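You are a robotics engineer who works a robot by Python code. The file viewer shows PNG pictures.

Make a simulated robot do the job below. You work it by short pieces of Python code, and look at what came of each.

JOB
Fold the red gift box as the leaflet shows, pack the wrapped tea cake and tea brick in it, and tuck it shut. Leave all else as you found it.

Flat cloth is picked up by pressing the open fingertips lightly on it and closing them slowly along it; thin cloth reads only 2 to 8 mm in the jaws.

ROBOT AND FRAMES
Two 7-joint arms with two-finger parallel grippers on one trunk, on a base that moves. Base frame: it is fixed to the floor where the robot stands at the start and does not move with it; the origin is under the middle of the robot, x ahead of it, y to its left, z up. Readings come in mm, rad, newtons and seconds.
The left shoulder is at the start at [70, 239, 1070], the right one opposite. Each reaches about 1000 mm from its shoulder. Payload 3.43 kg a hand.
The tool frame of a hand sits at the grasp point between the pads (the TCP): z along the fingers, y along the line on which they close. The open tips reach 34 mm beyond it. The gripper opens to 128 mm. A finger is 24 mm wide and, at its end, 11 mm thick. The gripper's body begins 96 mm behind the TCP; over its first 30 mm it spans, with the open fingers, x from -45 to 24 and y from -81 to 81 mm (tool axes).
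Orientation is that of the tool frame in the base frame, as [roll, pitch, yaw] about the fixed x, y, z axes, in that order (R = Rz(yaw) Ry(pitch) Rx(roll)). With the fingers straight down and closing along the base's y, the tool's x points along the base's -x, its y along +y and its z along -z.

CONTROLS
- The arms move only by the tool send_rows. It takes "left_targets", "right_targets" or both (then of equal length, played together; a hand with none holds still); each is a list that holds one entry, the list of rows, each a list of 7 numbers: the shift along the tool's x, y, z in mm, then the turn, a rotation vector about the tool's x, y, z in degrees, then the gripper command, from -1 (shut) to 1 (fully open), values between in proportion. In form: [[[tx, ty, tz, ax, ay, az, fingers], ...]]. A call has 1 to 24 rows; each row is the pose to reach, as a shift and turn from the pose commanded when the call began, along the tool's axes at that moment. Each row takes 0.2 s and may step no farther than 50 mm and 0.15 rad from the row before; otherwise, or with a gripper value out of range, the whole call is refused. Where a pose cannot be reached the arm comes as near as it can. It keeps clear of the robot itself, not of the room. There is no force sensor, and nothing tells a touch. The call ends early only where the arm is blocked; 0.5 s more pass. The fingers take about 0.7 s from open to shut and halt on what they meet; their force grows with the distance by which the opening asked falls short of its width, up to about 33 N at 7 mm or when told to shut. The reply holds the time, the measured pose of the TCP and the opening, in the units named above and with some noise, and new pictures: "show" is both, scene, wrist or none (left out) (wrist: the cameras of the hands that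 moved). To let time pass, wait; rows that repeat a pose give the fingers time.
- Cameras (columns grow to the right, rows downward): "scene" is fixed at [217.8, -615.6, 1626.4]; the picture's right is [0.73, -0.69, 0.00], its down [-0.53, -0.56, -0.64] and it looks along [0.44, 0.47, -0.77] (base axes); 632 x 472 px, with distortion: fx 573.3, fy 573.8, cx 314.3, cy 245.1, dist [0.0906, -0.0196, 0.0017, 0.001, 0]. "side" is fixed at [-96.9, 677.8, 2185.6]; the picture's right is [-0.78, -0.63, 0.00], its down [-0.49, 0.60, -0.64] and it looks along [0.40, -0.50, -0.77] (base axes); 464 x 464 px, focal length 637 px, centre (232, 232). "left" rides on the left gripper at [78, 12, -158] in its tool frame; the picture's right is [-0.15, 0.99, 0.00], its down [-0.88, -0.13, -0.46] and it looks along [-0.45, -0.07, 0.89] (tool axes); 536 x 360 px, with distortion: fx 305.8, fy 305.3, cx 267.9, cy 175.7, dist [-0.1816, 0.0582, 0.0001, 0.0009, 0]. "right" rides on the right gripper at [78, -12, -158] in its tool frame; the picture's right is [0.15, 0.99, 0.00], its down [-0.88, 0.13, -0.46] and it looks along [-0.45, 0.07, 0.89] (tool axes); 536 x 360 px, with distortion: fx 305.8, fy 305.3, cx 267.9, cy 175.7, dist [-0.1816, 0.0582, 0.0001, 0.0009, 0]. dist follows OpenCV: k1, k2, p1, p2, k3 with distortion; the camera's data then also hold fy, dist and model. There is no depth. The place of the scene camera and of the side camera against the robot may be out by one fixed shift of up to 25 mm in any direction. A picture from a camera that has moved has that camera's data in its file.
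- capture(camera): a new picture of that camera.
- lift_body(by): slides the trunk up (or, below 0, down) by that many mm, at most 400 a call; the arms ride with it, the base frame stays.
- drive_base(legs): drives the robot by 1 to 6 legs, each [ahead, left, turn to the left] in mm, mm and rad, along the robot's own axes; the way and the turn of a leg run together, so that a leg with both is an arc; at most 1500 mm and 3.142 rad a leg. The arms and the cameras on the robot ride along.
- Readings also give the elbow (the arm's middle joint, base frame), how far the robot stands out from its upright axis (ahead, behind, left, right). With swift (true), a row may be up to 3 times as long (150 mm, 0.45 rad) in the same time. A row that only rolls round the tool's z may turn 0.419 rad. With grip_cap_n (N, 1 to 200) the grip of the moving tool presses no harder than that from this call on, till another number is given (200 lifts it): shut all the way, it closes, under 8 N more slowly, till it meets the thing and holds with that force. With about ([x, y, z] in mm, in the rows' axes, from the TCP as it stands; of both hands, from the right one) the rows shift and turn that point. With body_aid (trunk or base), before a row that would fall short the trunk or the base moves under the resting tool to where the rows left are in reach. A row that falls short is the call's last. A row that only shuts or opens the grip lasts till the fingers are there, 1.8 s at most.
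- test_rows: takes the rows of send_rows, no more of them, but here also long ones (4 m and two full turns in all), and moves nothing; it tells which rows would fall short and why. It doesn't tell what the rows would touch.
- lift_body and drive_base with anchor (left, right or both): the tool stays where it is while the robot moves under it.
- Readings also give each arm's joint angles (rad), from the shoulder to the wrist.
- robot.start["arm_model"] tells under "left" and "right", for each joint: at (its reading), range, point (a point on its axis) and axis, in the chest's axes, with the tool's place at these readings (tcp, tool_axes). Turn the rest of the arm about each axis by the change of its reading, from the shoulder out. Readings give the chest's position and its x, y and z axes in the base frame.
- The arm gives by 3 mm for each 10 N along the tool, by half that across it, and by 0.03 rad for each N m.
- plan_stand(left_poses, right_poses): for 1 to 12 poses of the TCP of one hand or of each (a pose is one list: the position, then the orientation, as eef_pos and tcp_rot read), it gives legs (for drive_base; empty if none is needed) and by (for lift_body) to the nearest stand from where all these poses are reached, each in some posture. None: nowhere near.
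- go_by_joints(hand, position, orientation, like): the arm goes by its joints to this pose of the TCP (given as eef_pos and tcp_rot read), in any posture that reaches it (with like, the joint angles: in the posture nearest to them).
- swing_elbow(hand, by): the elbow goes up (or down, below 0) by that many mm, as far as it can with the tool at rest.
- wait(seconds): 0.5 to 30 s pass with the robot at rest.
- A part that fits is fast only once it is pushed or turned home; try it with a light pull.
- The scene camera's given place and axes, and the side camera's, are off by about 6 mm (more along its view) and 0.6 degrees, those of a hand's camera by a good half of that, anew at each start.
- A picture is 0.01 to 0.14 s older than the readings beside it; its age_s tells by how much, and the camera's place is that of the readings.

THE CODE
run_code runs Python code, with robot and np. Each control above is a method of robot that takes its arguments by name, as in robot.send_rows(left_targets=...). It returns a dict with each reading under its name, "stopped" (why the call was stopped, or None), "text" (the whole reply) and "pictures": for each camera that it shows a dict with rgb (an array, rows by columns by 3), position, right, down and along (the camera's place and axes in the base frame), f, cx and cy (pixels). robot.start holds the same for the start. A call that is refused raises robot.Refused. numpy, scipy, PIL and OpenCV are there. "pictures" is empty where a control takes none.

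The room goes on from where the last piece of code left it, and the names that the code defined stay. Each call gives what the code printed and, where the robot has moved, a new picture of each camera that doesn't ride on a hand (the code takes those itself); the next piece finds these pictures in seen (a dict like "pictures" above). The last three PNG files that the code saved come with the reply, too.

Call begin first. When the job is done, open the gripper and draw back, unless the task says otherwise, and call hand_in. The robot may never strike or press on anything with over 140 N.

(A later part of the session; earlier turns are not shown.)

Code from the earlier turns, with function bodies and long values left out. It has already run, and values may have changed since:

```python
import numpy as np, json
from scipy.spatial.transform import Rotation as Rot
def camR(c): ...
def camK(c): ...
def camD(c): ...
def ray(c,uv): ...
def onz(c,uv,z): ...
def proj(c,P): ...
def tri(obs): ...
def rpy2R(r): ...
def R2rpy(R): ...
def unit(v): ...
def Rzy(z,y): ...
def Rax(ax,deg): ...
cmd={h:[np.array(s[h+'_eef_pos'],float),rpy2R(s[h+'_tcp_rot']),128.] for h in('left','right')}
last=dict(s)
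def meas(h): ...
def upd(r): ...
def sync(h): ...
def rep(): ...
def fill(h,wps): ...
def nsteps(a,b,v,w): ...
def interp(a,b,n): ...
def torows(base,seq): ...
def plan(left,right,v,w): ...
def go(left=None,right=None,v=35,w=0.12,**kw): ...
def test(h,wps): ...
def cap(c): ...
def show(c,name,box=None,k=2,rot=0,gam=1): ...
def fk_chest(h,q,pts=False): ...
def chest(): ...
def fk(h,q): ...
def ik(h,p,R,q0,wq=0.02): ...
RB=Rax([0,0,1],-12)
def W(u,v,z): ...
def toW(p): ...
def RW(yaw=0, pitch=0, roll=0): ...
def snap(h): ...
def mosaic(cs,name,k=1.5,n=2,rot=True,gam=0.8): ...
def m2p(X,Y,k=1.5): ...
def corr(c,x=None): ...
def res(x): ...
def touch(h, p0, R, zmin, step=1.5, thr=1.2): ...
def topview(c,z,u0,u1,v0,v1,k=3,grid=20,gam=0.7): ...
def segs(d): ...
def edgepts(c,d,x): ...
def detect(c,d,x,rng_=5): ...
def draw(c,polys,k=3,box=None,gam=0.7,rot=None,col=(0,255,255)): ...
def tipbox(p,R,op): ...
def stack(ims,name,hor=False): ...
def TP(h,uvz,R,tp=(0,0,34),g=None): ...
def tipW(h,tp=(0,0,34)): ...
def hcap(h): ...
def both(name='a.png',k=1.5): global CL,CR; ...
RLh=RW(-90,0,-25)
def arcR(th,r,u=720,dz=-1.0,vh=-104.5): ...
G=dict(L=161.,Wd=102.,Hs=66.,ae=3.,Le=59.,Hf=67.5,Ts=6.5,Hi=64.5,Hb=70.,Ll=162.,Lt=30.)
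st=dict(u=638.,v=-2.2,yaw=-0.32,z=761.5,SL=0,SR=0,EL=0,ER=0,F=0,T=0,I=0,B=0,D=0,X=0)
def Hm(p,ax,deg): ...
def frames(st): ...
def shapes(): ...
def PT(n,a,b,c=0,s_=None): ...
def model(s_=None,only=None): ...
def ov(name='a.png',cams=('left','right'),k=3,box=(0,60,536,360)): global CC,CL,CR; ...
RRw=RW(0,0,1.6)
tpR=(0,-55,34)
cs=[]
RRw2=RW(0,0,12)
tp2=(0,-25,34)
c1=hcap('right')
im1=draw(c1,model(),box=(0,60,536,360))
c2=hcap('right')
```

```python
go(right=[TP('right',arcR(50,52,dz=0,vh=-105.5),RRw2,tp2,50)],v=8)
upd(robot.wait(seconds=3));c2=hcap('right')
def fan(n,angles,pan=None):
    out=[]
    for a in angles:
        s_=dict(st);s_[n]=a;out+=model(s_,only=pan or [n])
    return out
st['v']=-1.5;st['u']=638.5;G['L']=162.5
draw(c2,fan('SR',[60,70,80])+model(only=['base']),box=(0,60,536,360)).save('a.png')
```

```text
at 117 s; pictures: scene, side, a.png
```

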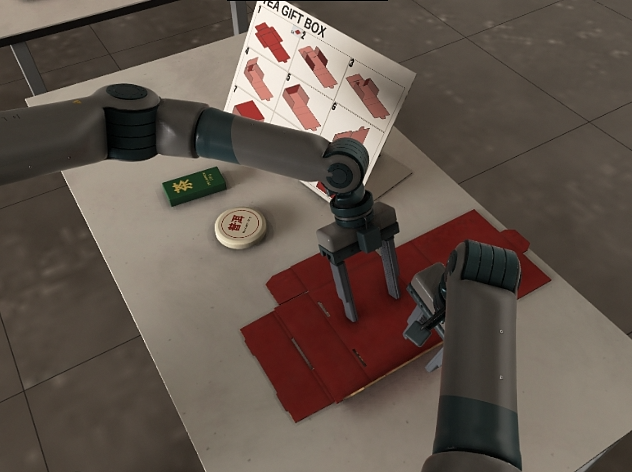

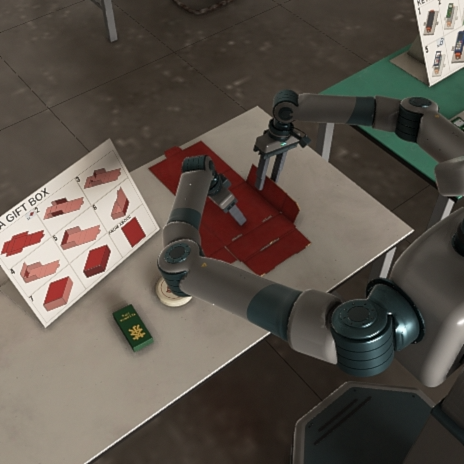

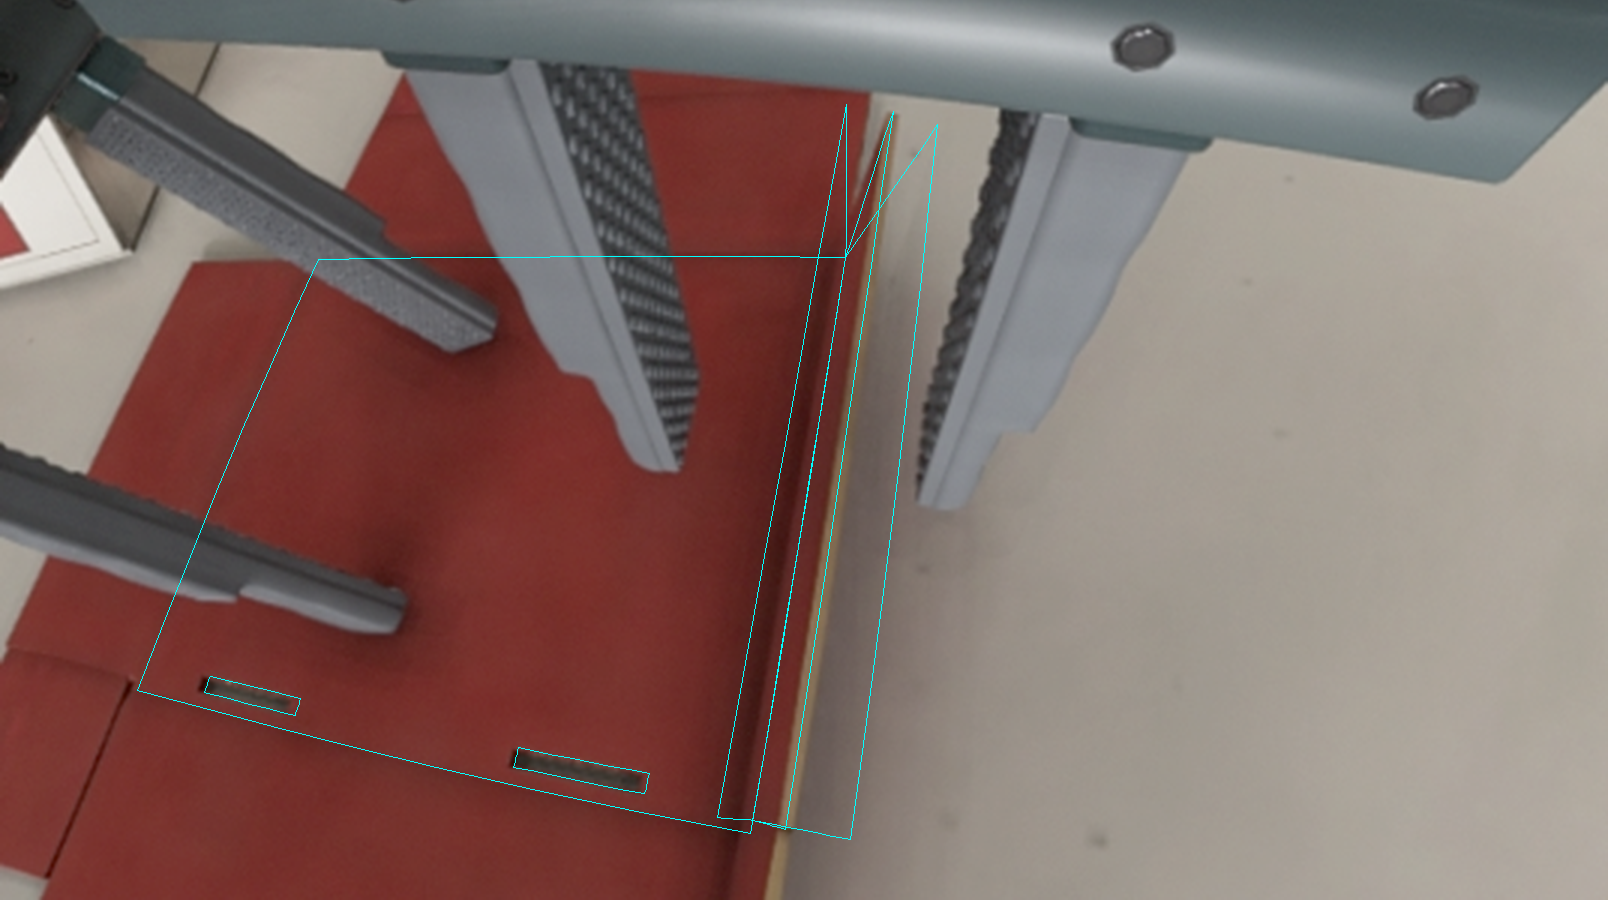

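```python
RRw3=RW(0,0,22)
go(right=[TP('right',arcR(t,52,dz=0,vh=-105),R_,tp2,50) for t,R_ in((65,RRw2),(80,RRw2),(95,RW(0,0,16)),(108,RRw3),(118,RRw3),(126,RRw3),(133,RRw3))],v=10)
upd(robot.wait(seconds=1));c1=hcap('right');im1=draw(c1,fan('SR',[120,130,140]),box=(0,60,536,360))
go(right=[TP('right',arcR(t,52,dz=0,vh=-105),R_,tp2,50) for t,R_ in((120,RRw3),(105,RRw3),(90,RW(0,0,16)),(70,RRw2))],v=10)
upd(robot.wait(seconds=2));c2=hcap('right');stack([im1,draw(c2,fan('SR',[80,90,100]),box=(0,60,536,360))],'a.png')
```

```text
at 124 s; pictures: scene, side, a.png
```

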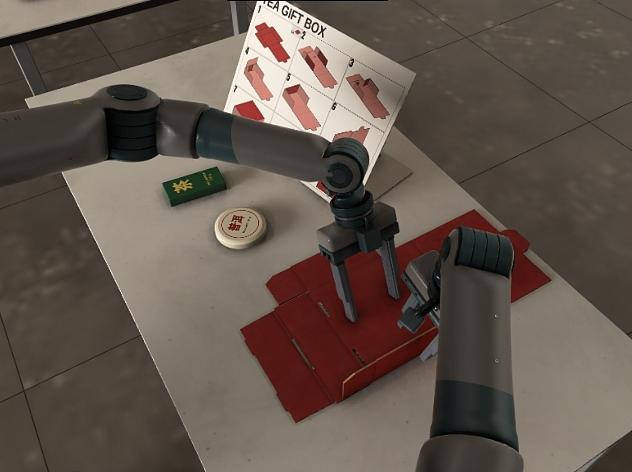

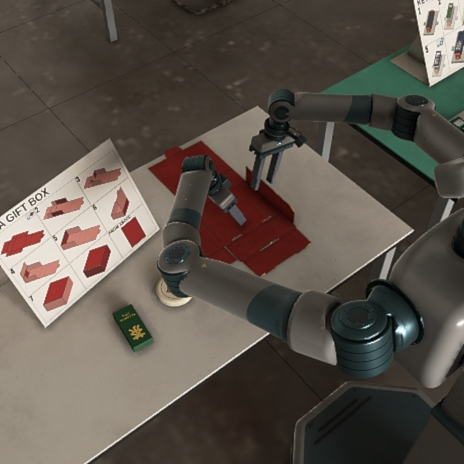

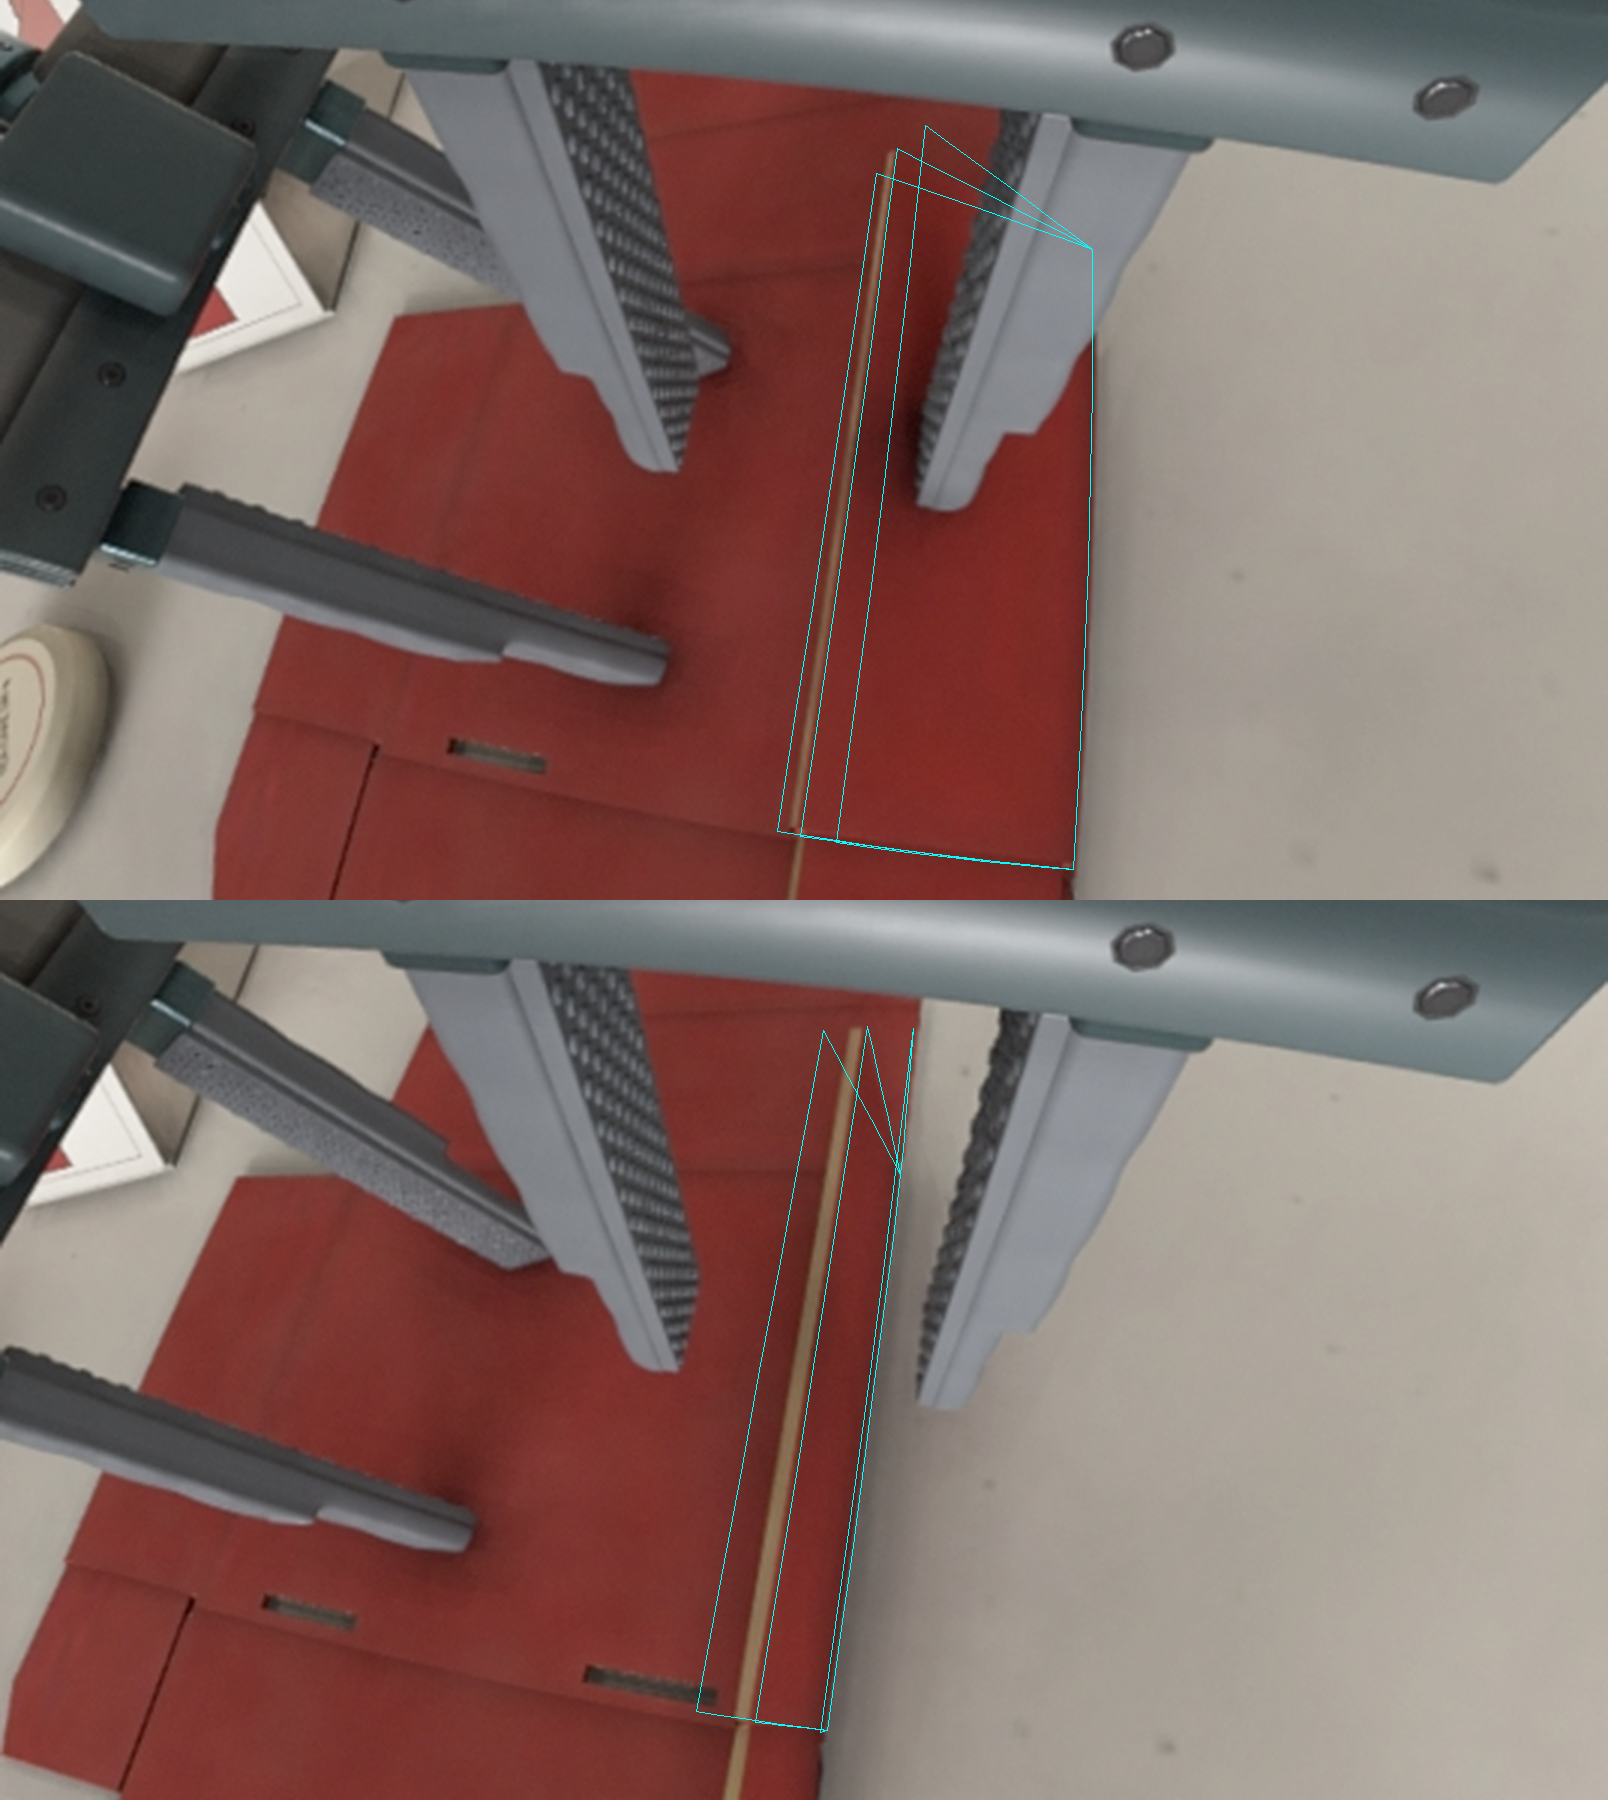

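```python
st['SR']=92
RRh=RW(90,0,25);RLw=RW(0,0,-1.6);tpL=(0,55,34)
go(right=[TP('right',(720,-135,850),RRw2,tp2,50),TP('right',(720,-170,880),RW(),tp2,50)],left=[TP('left',(720,20,790),RLh,(12,0,34),80),TP('left',(710,60,870),RLh,(12,0,34),80)],v=20)
go(right=[TP('right',(720,-80,860),RRh,(12,0,34),80),TP('right',(720,-20,850),RRh,(12,0,34),80),TP('right',(720,-20,775),RRh,(12,0,34),80)],
   left=[TP('left',(700,190,870),RW(),tpL,110),TP('left',(720,174,820),RLw,tpL,110),TP('left',(720,172,772),RLw,tpL,110)])
go(right=[TP('right',(720,-20,756.5),RRh,(12,0,34),80)],left=[TP('left',(720,172,759.8),RLw,tpL,110)],v=5)
cs=[]
for v_ in(172,169,167,165,163,161.3):
    go(left=[TP('left',(720,v_,759.8),RLw,tpL,110)]);print(v_,tipW('left',tpL),last['left_opening'],tipW('right',(12,0,34)));cs.append(hcap('left'))
stack([draw(c,[],k=6,box=(165,190,215,270)) for c in cs],'a.png',hor=True);ov('b.png')
```

```text
172 [719.12 171.14 760.  ] 110.2 [720.48 -20.05 763.34]
169 [719.69 169.43 761.2 ] 110.2 [720.48 -20.09 763.34]
167 [720.04 167.76 760.1 ] 110.2 [720.48 -20.09 763.34]
165 [719.93 166.78 760.55] 110.4 [720.46 -19.99 763.34]
163 [719.8  166.49 760.57] 110.6 [720.42 -20.13 763.32]
161.3 [720.36 165.15 759.73] 111.5 [720.42 -20.13 763.32]
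at 135 s; pictures: scene, side, a.png, b.png
```

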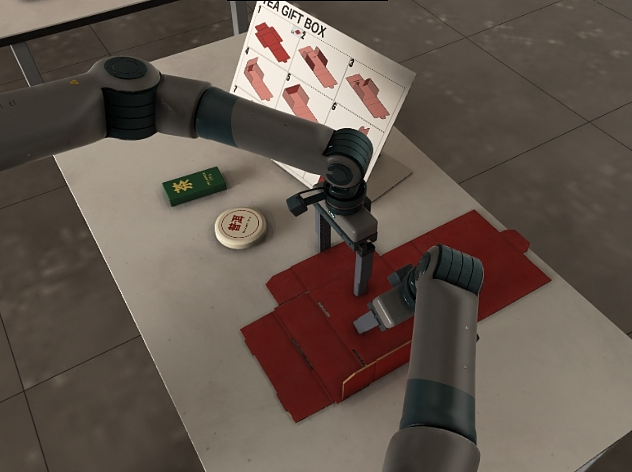

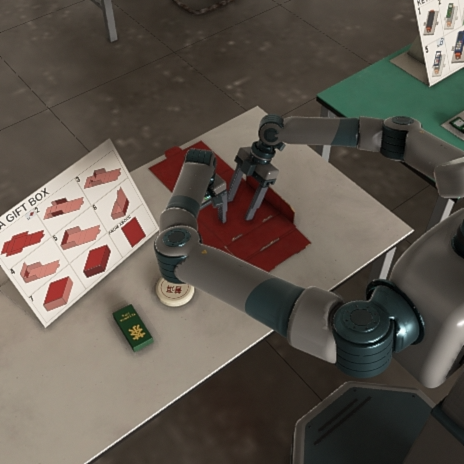

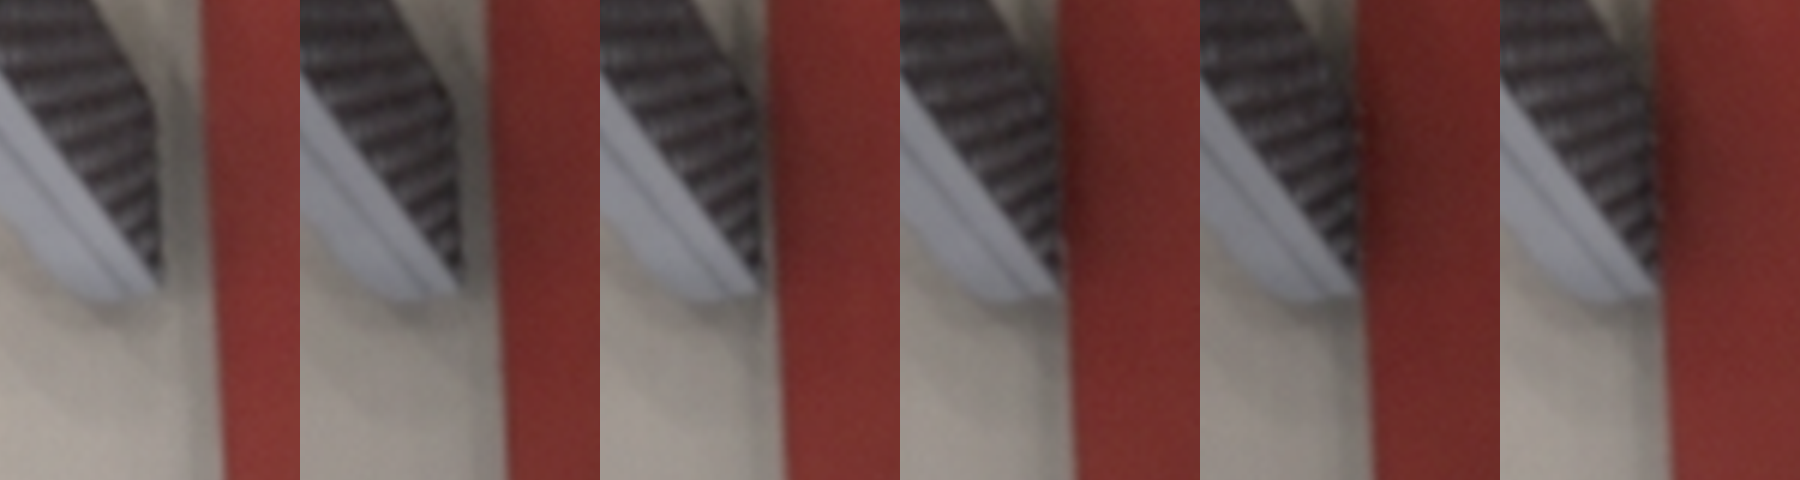

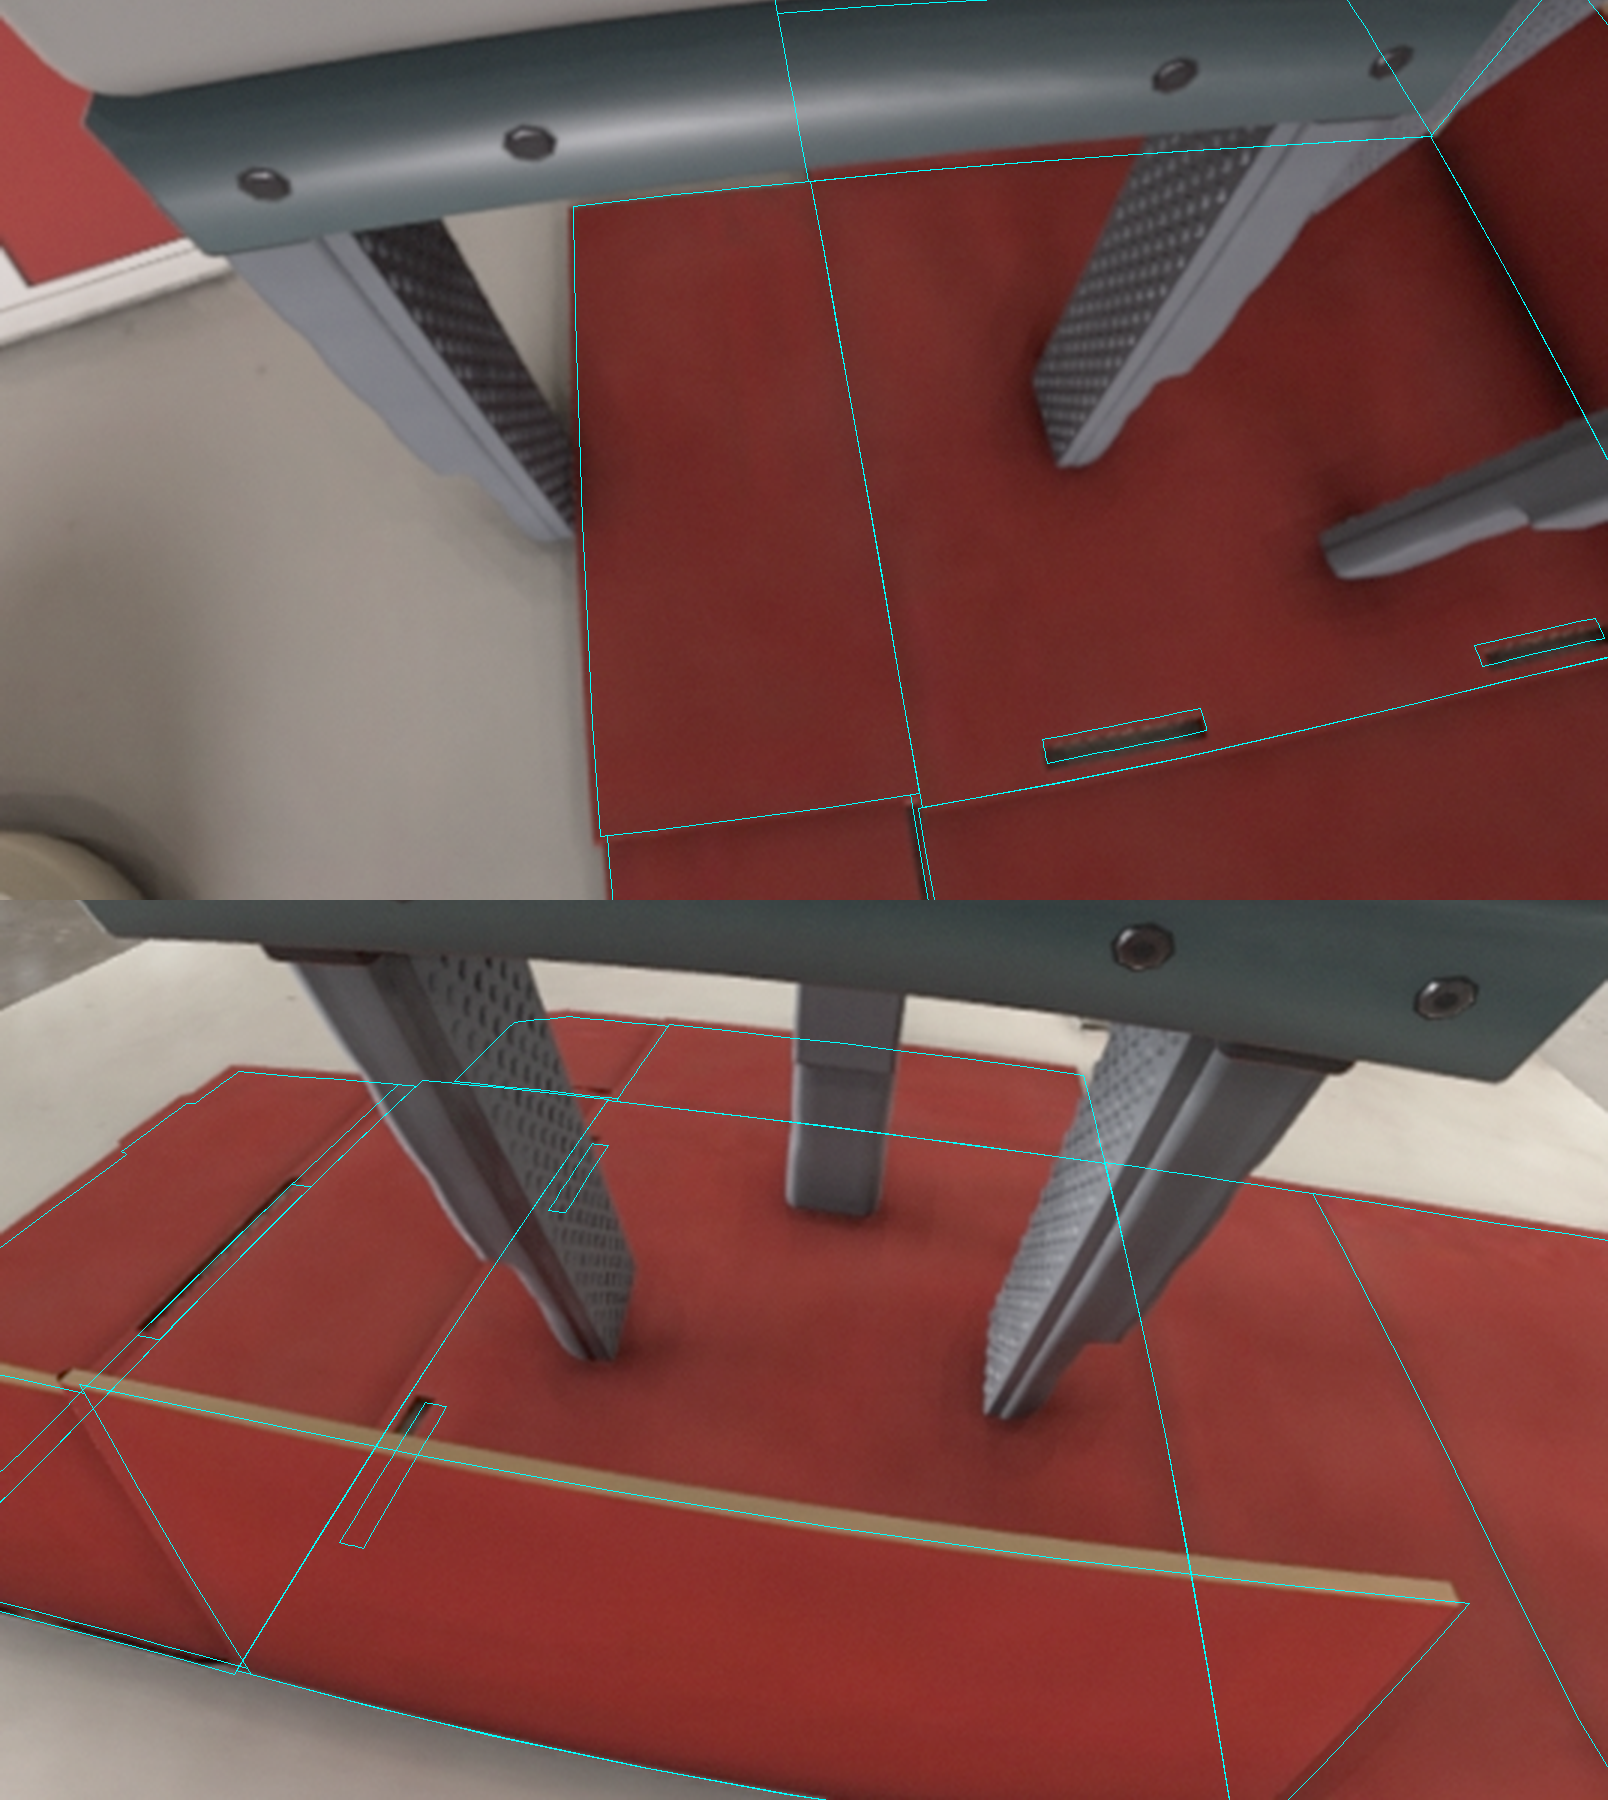

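```python
def arcL(th,r,u=720,dz=-0.5,vh=100.): 
    t=np.radians(th);return (u,vh+r*np.cos(t),761.5+r*np.sin(t)+dz)
for z_ in(761.5,763,765,768):
    go(left=[TP('left',(720,161.3,z_),RLw,tpL,110)]);print(z_,tipW('left',tpL),last['left_opening'])
go(left=[TP('left',arcL(t,61.4),RLw,tpL,110) for t in(8,11,14,18,22,26,30,35,40,45,50)],v=8)
print(tipW('left',tpL),arcL(50,61.4),last['left_opening'])
st['SL']=50;ov(cams=('left',))
```

```text
761.5 [718.94 165.55 761.74] 111.2
763 [718.51 160.16 764.14] 110.0
765 [720.49 160.48 765.74] 110.0
768 [719.42 161.97 768.34] 110.0
[719.56 137.89 809.24] (720, np.float64(139.46715923475352), np.float64(808.0351288075052)) 110.0
at 140 s; pictures: scene, side, a.png
```

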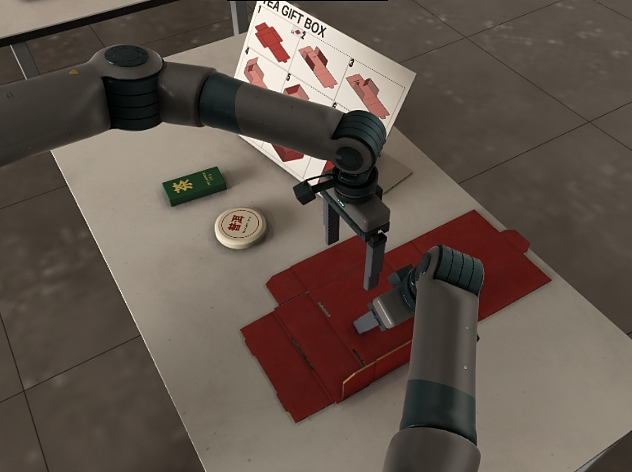

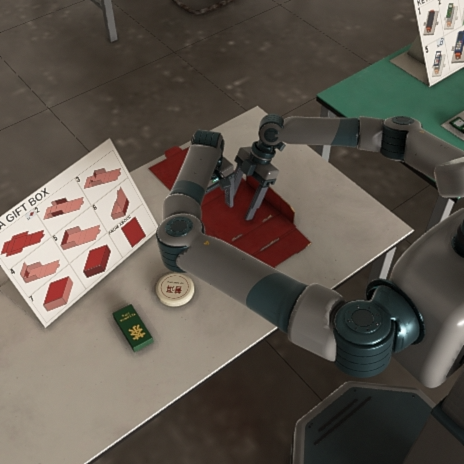

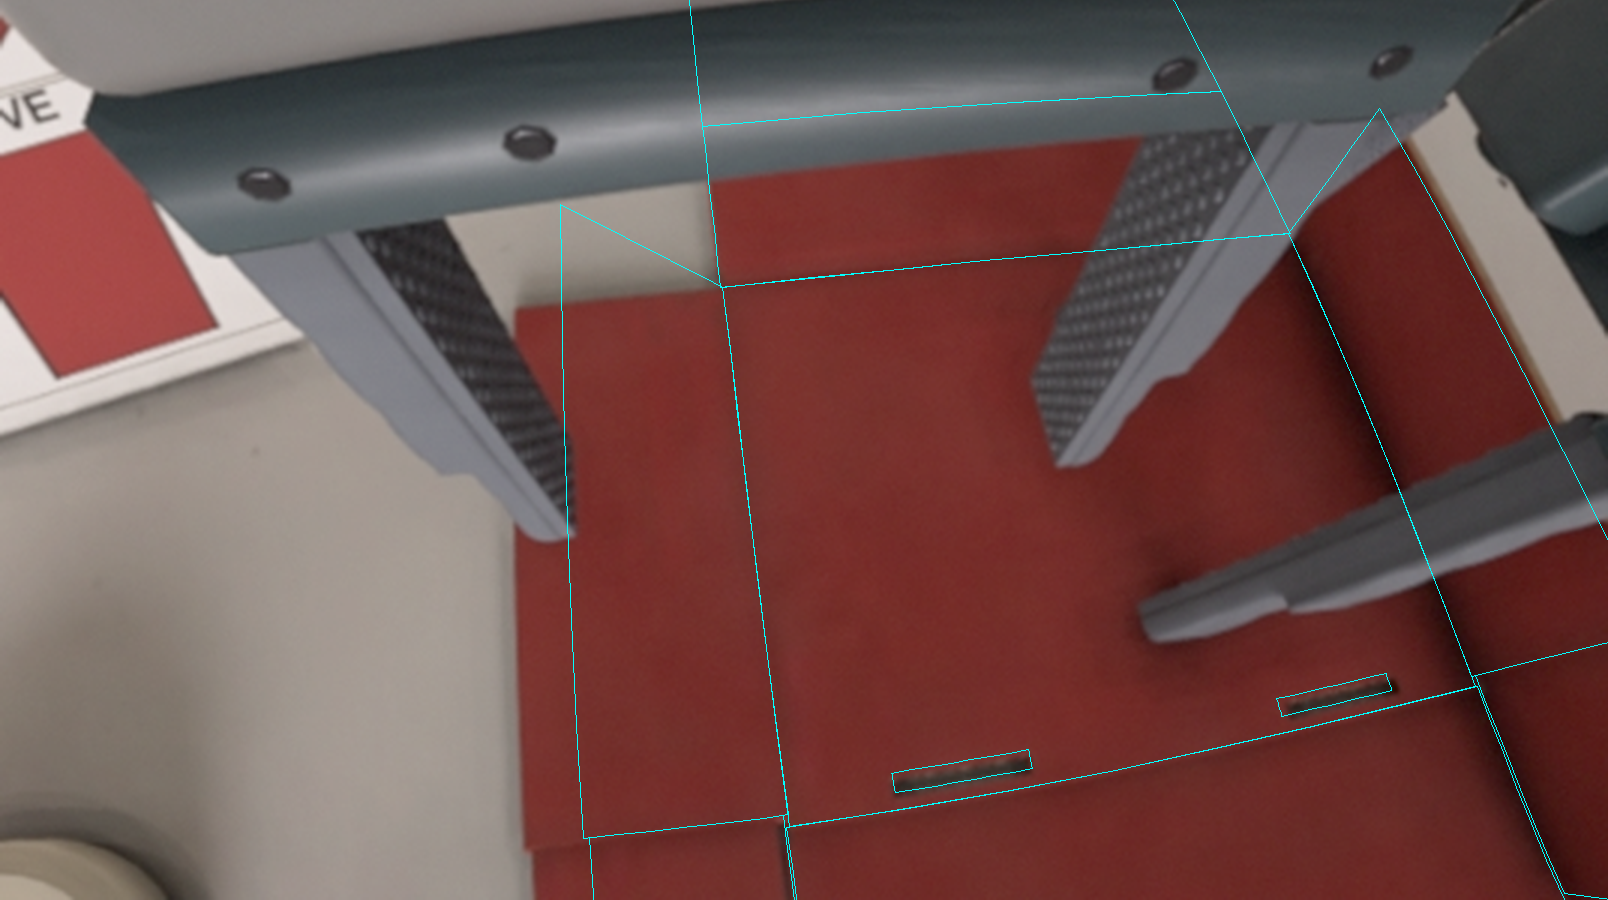

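```python
RLw=RW(0,0,-2.4)
go(left=[TP('left',(720,172,808),RLw,tpL,110),TP('left',(720,171,766),RLw,tpL,110)],v=12)
for z_ in(763,761.5,760,758.5,757):
    go(left=[TP('left',(720,171,z_),RLw,tpL,110)]);print(z_,tipW('left',tpL),last['left_opening'],np.degrees(Rot.from_matrix(RB.T@meas('left')[1]@cmd['left'][1].T@RB).as_rotvec()))
```

```text
763 [720.93 172.76 763.95] 110.0 [ 0.13 -0.17  0.39]
761.5 [719.63 171.66 764.55] 110.0 [ 0.13 -0.17  0.39]
760 [718.47 171.9  761.86] 110.0 [ 0.25 -0.17  0.39]
758.5 [718.92 171.62 760.95] 110.0 [ 0.13 -0.17  0.39]
757 [719.29 171.87 760.86] 110.1 [ 0.25 -0.17  0.39]
at 145 s; pictures: scene, side
```

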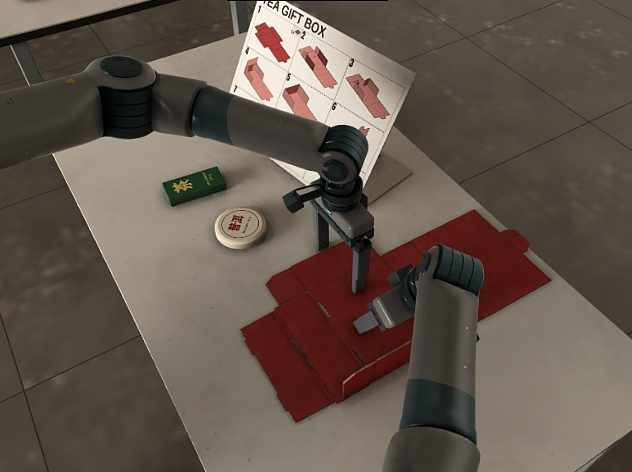

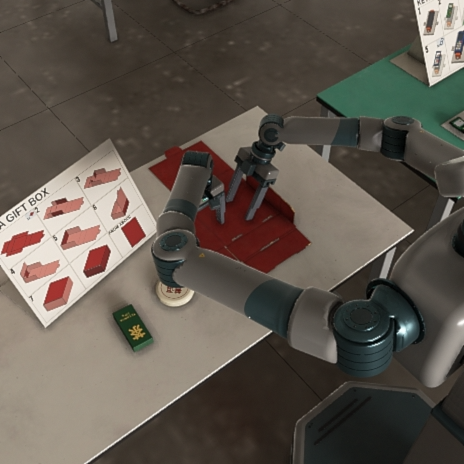

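```python
RLw=RW(0,0,-1.9)
for v_ in(169,167,165,163.5,162.5):
    go(left=[TP('left',(720,v_,759),RLw,tpL,110)]);print(v_,tipW('left',tpL),last['left_opening'])
cs=[]
for z_ in(760,761,762,763.5,765,767):
    go(left=[TP('left',(720,162.5,z_),RLw,tpL,110)]);print(z_,tipW('left',tpL),last['left_opening']);cs.append(hcap('left'))
st['SL']=0
stack([draw(c,model(),k=4,box=(160,110,225,360)) for c in cs],'a.png',hor=True)
```

```text
169 [719.6  168.37 759.92] 110.0
167 [719.32 166.82 760.01] 110.0
165 [719.61 166.84 759.51] 110.2
163.5 [719.61 166.72 759.51] 110.2
162.5 [720.63 166.91 759.58] 111.1
760 [720.64 166.87 759.63] 111.1
761 [719.7  166.05 762.44] 111.3
762 [719.6  166.03 762.64] 111.2
763.5 [721.16 165.44 764.64] 111.2
765 [720.3  166.32 765.73] 110.8
767 [720.54 165.73 765.93] 110.7
at 150 s; pictures: scene, side, a.png
```

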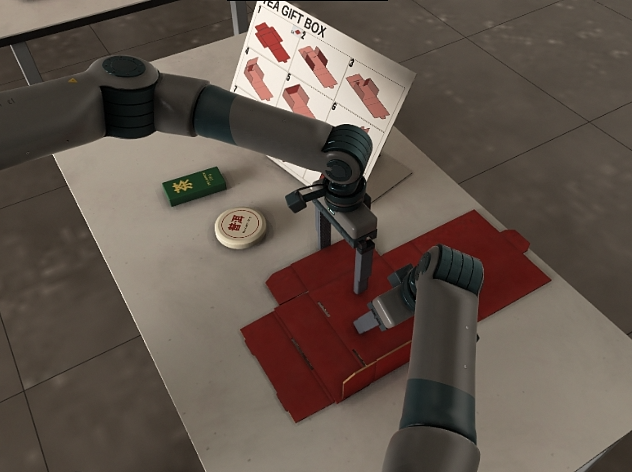

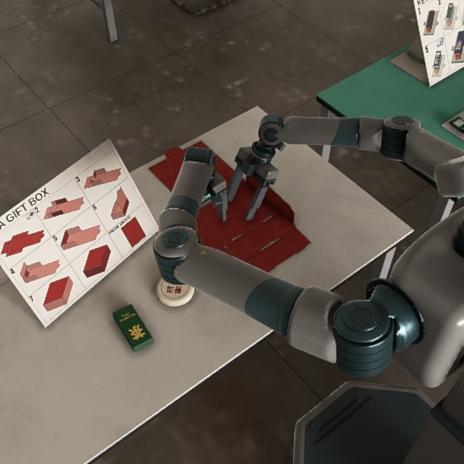

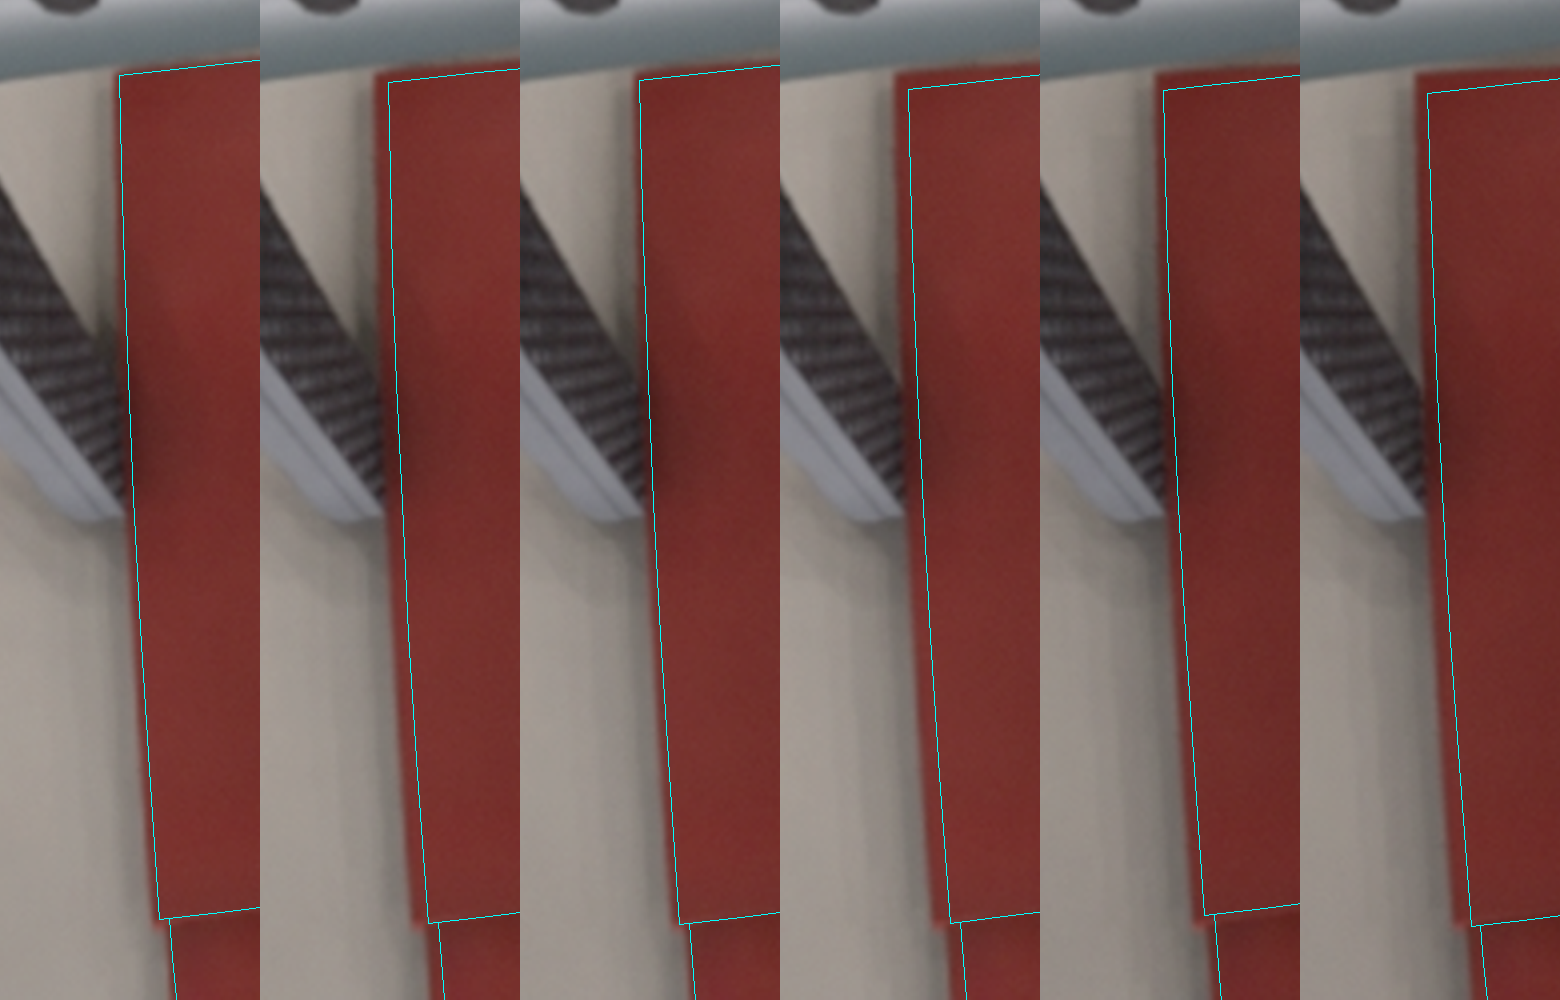

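```python
go(left=[TP('left',arcL(t,62.3),RLw,tpL,110) for t in(7,9,11,14,18,22,26,30,35,40,45,50)],v=8)
print(tipW('left',tpL),arcL(50,62.3),last['left_opening'])
st['SL']=50;ov(cams=('left',))
```

```text
[719.06 144.46 809.6 ] (720, np.float64(140.0456680834714), np.float64(808.7245688063123)) 110.9
at 152 s; pictures: scene, side, a.png
```

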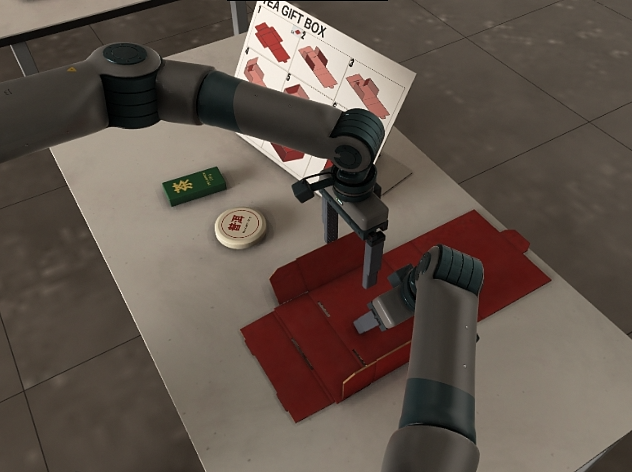

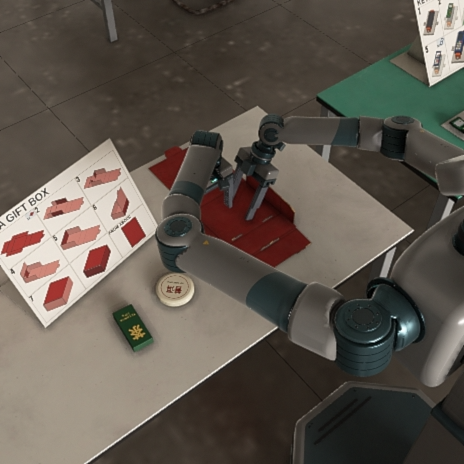

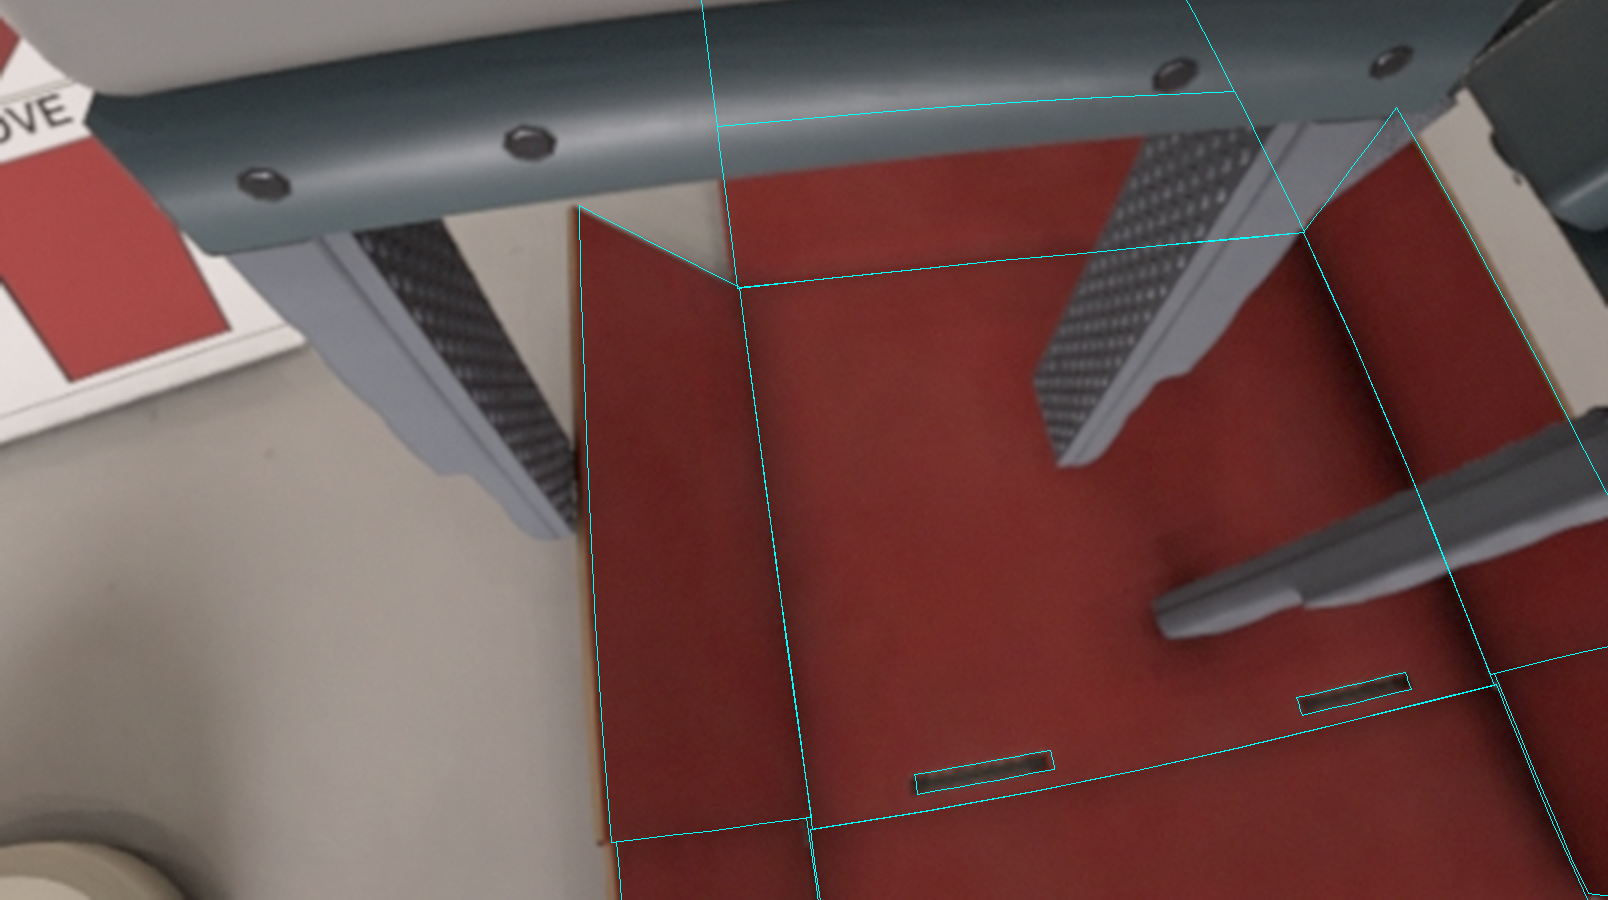

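```python
go(left=[TP('left',arcL(t,r_),RLw,tpL,110) for t,r_ in((55,62),(60,61),(66,59),(72,57),(78,55))],v=8)
RLw2=RW(0,0,-12);RLw3=RW(0,0,-22);tpL2=(0,25,34)
go(left=[TP('left',arcL(78,55),RLw2,tpL2,50)],v=6)
go(left=[TP('left',arcL(t,52,dz=0,vh=101.5),R_,tpL2,50) for t,R_ in((85,RLw2),(95,RW(0,0,-16)),(108,RLw3),(118,RLw3),(126,RLw3),(131,RLw3))],v=10)
upd(robot.wait(seconds=1));c1=hcap('left');im1=draw(c1,fan('SL',[120,130,140]),box=(0,60,536,360))
go(left=[TP('left',arcL(t,52,dz=0,vh=101.5),R_,tpL2,50) for t,R_ in((120,RLw3),(105,RLw3),(90,RW(0,0,-16)),(70,RLw2))],v=10)
upd(robot.wait(seconds=2));c2=hcap('left');stack([im1,draw(c2,fan('SL',[80,90,100]),box=(0,60,536,360))],'a.png')
```

```text
at 162 s; pictures: scene, side, a.png
```

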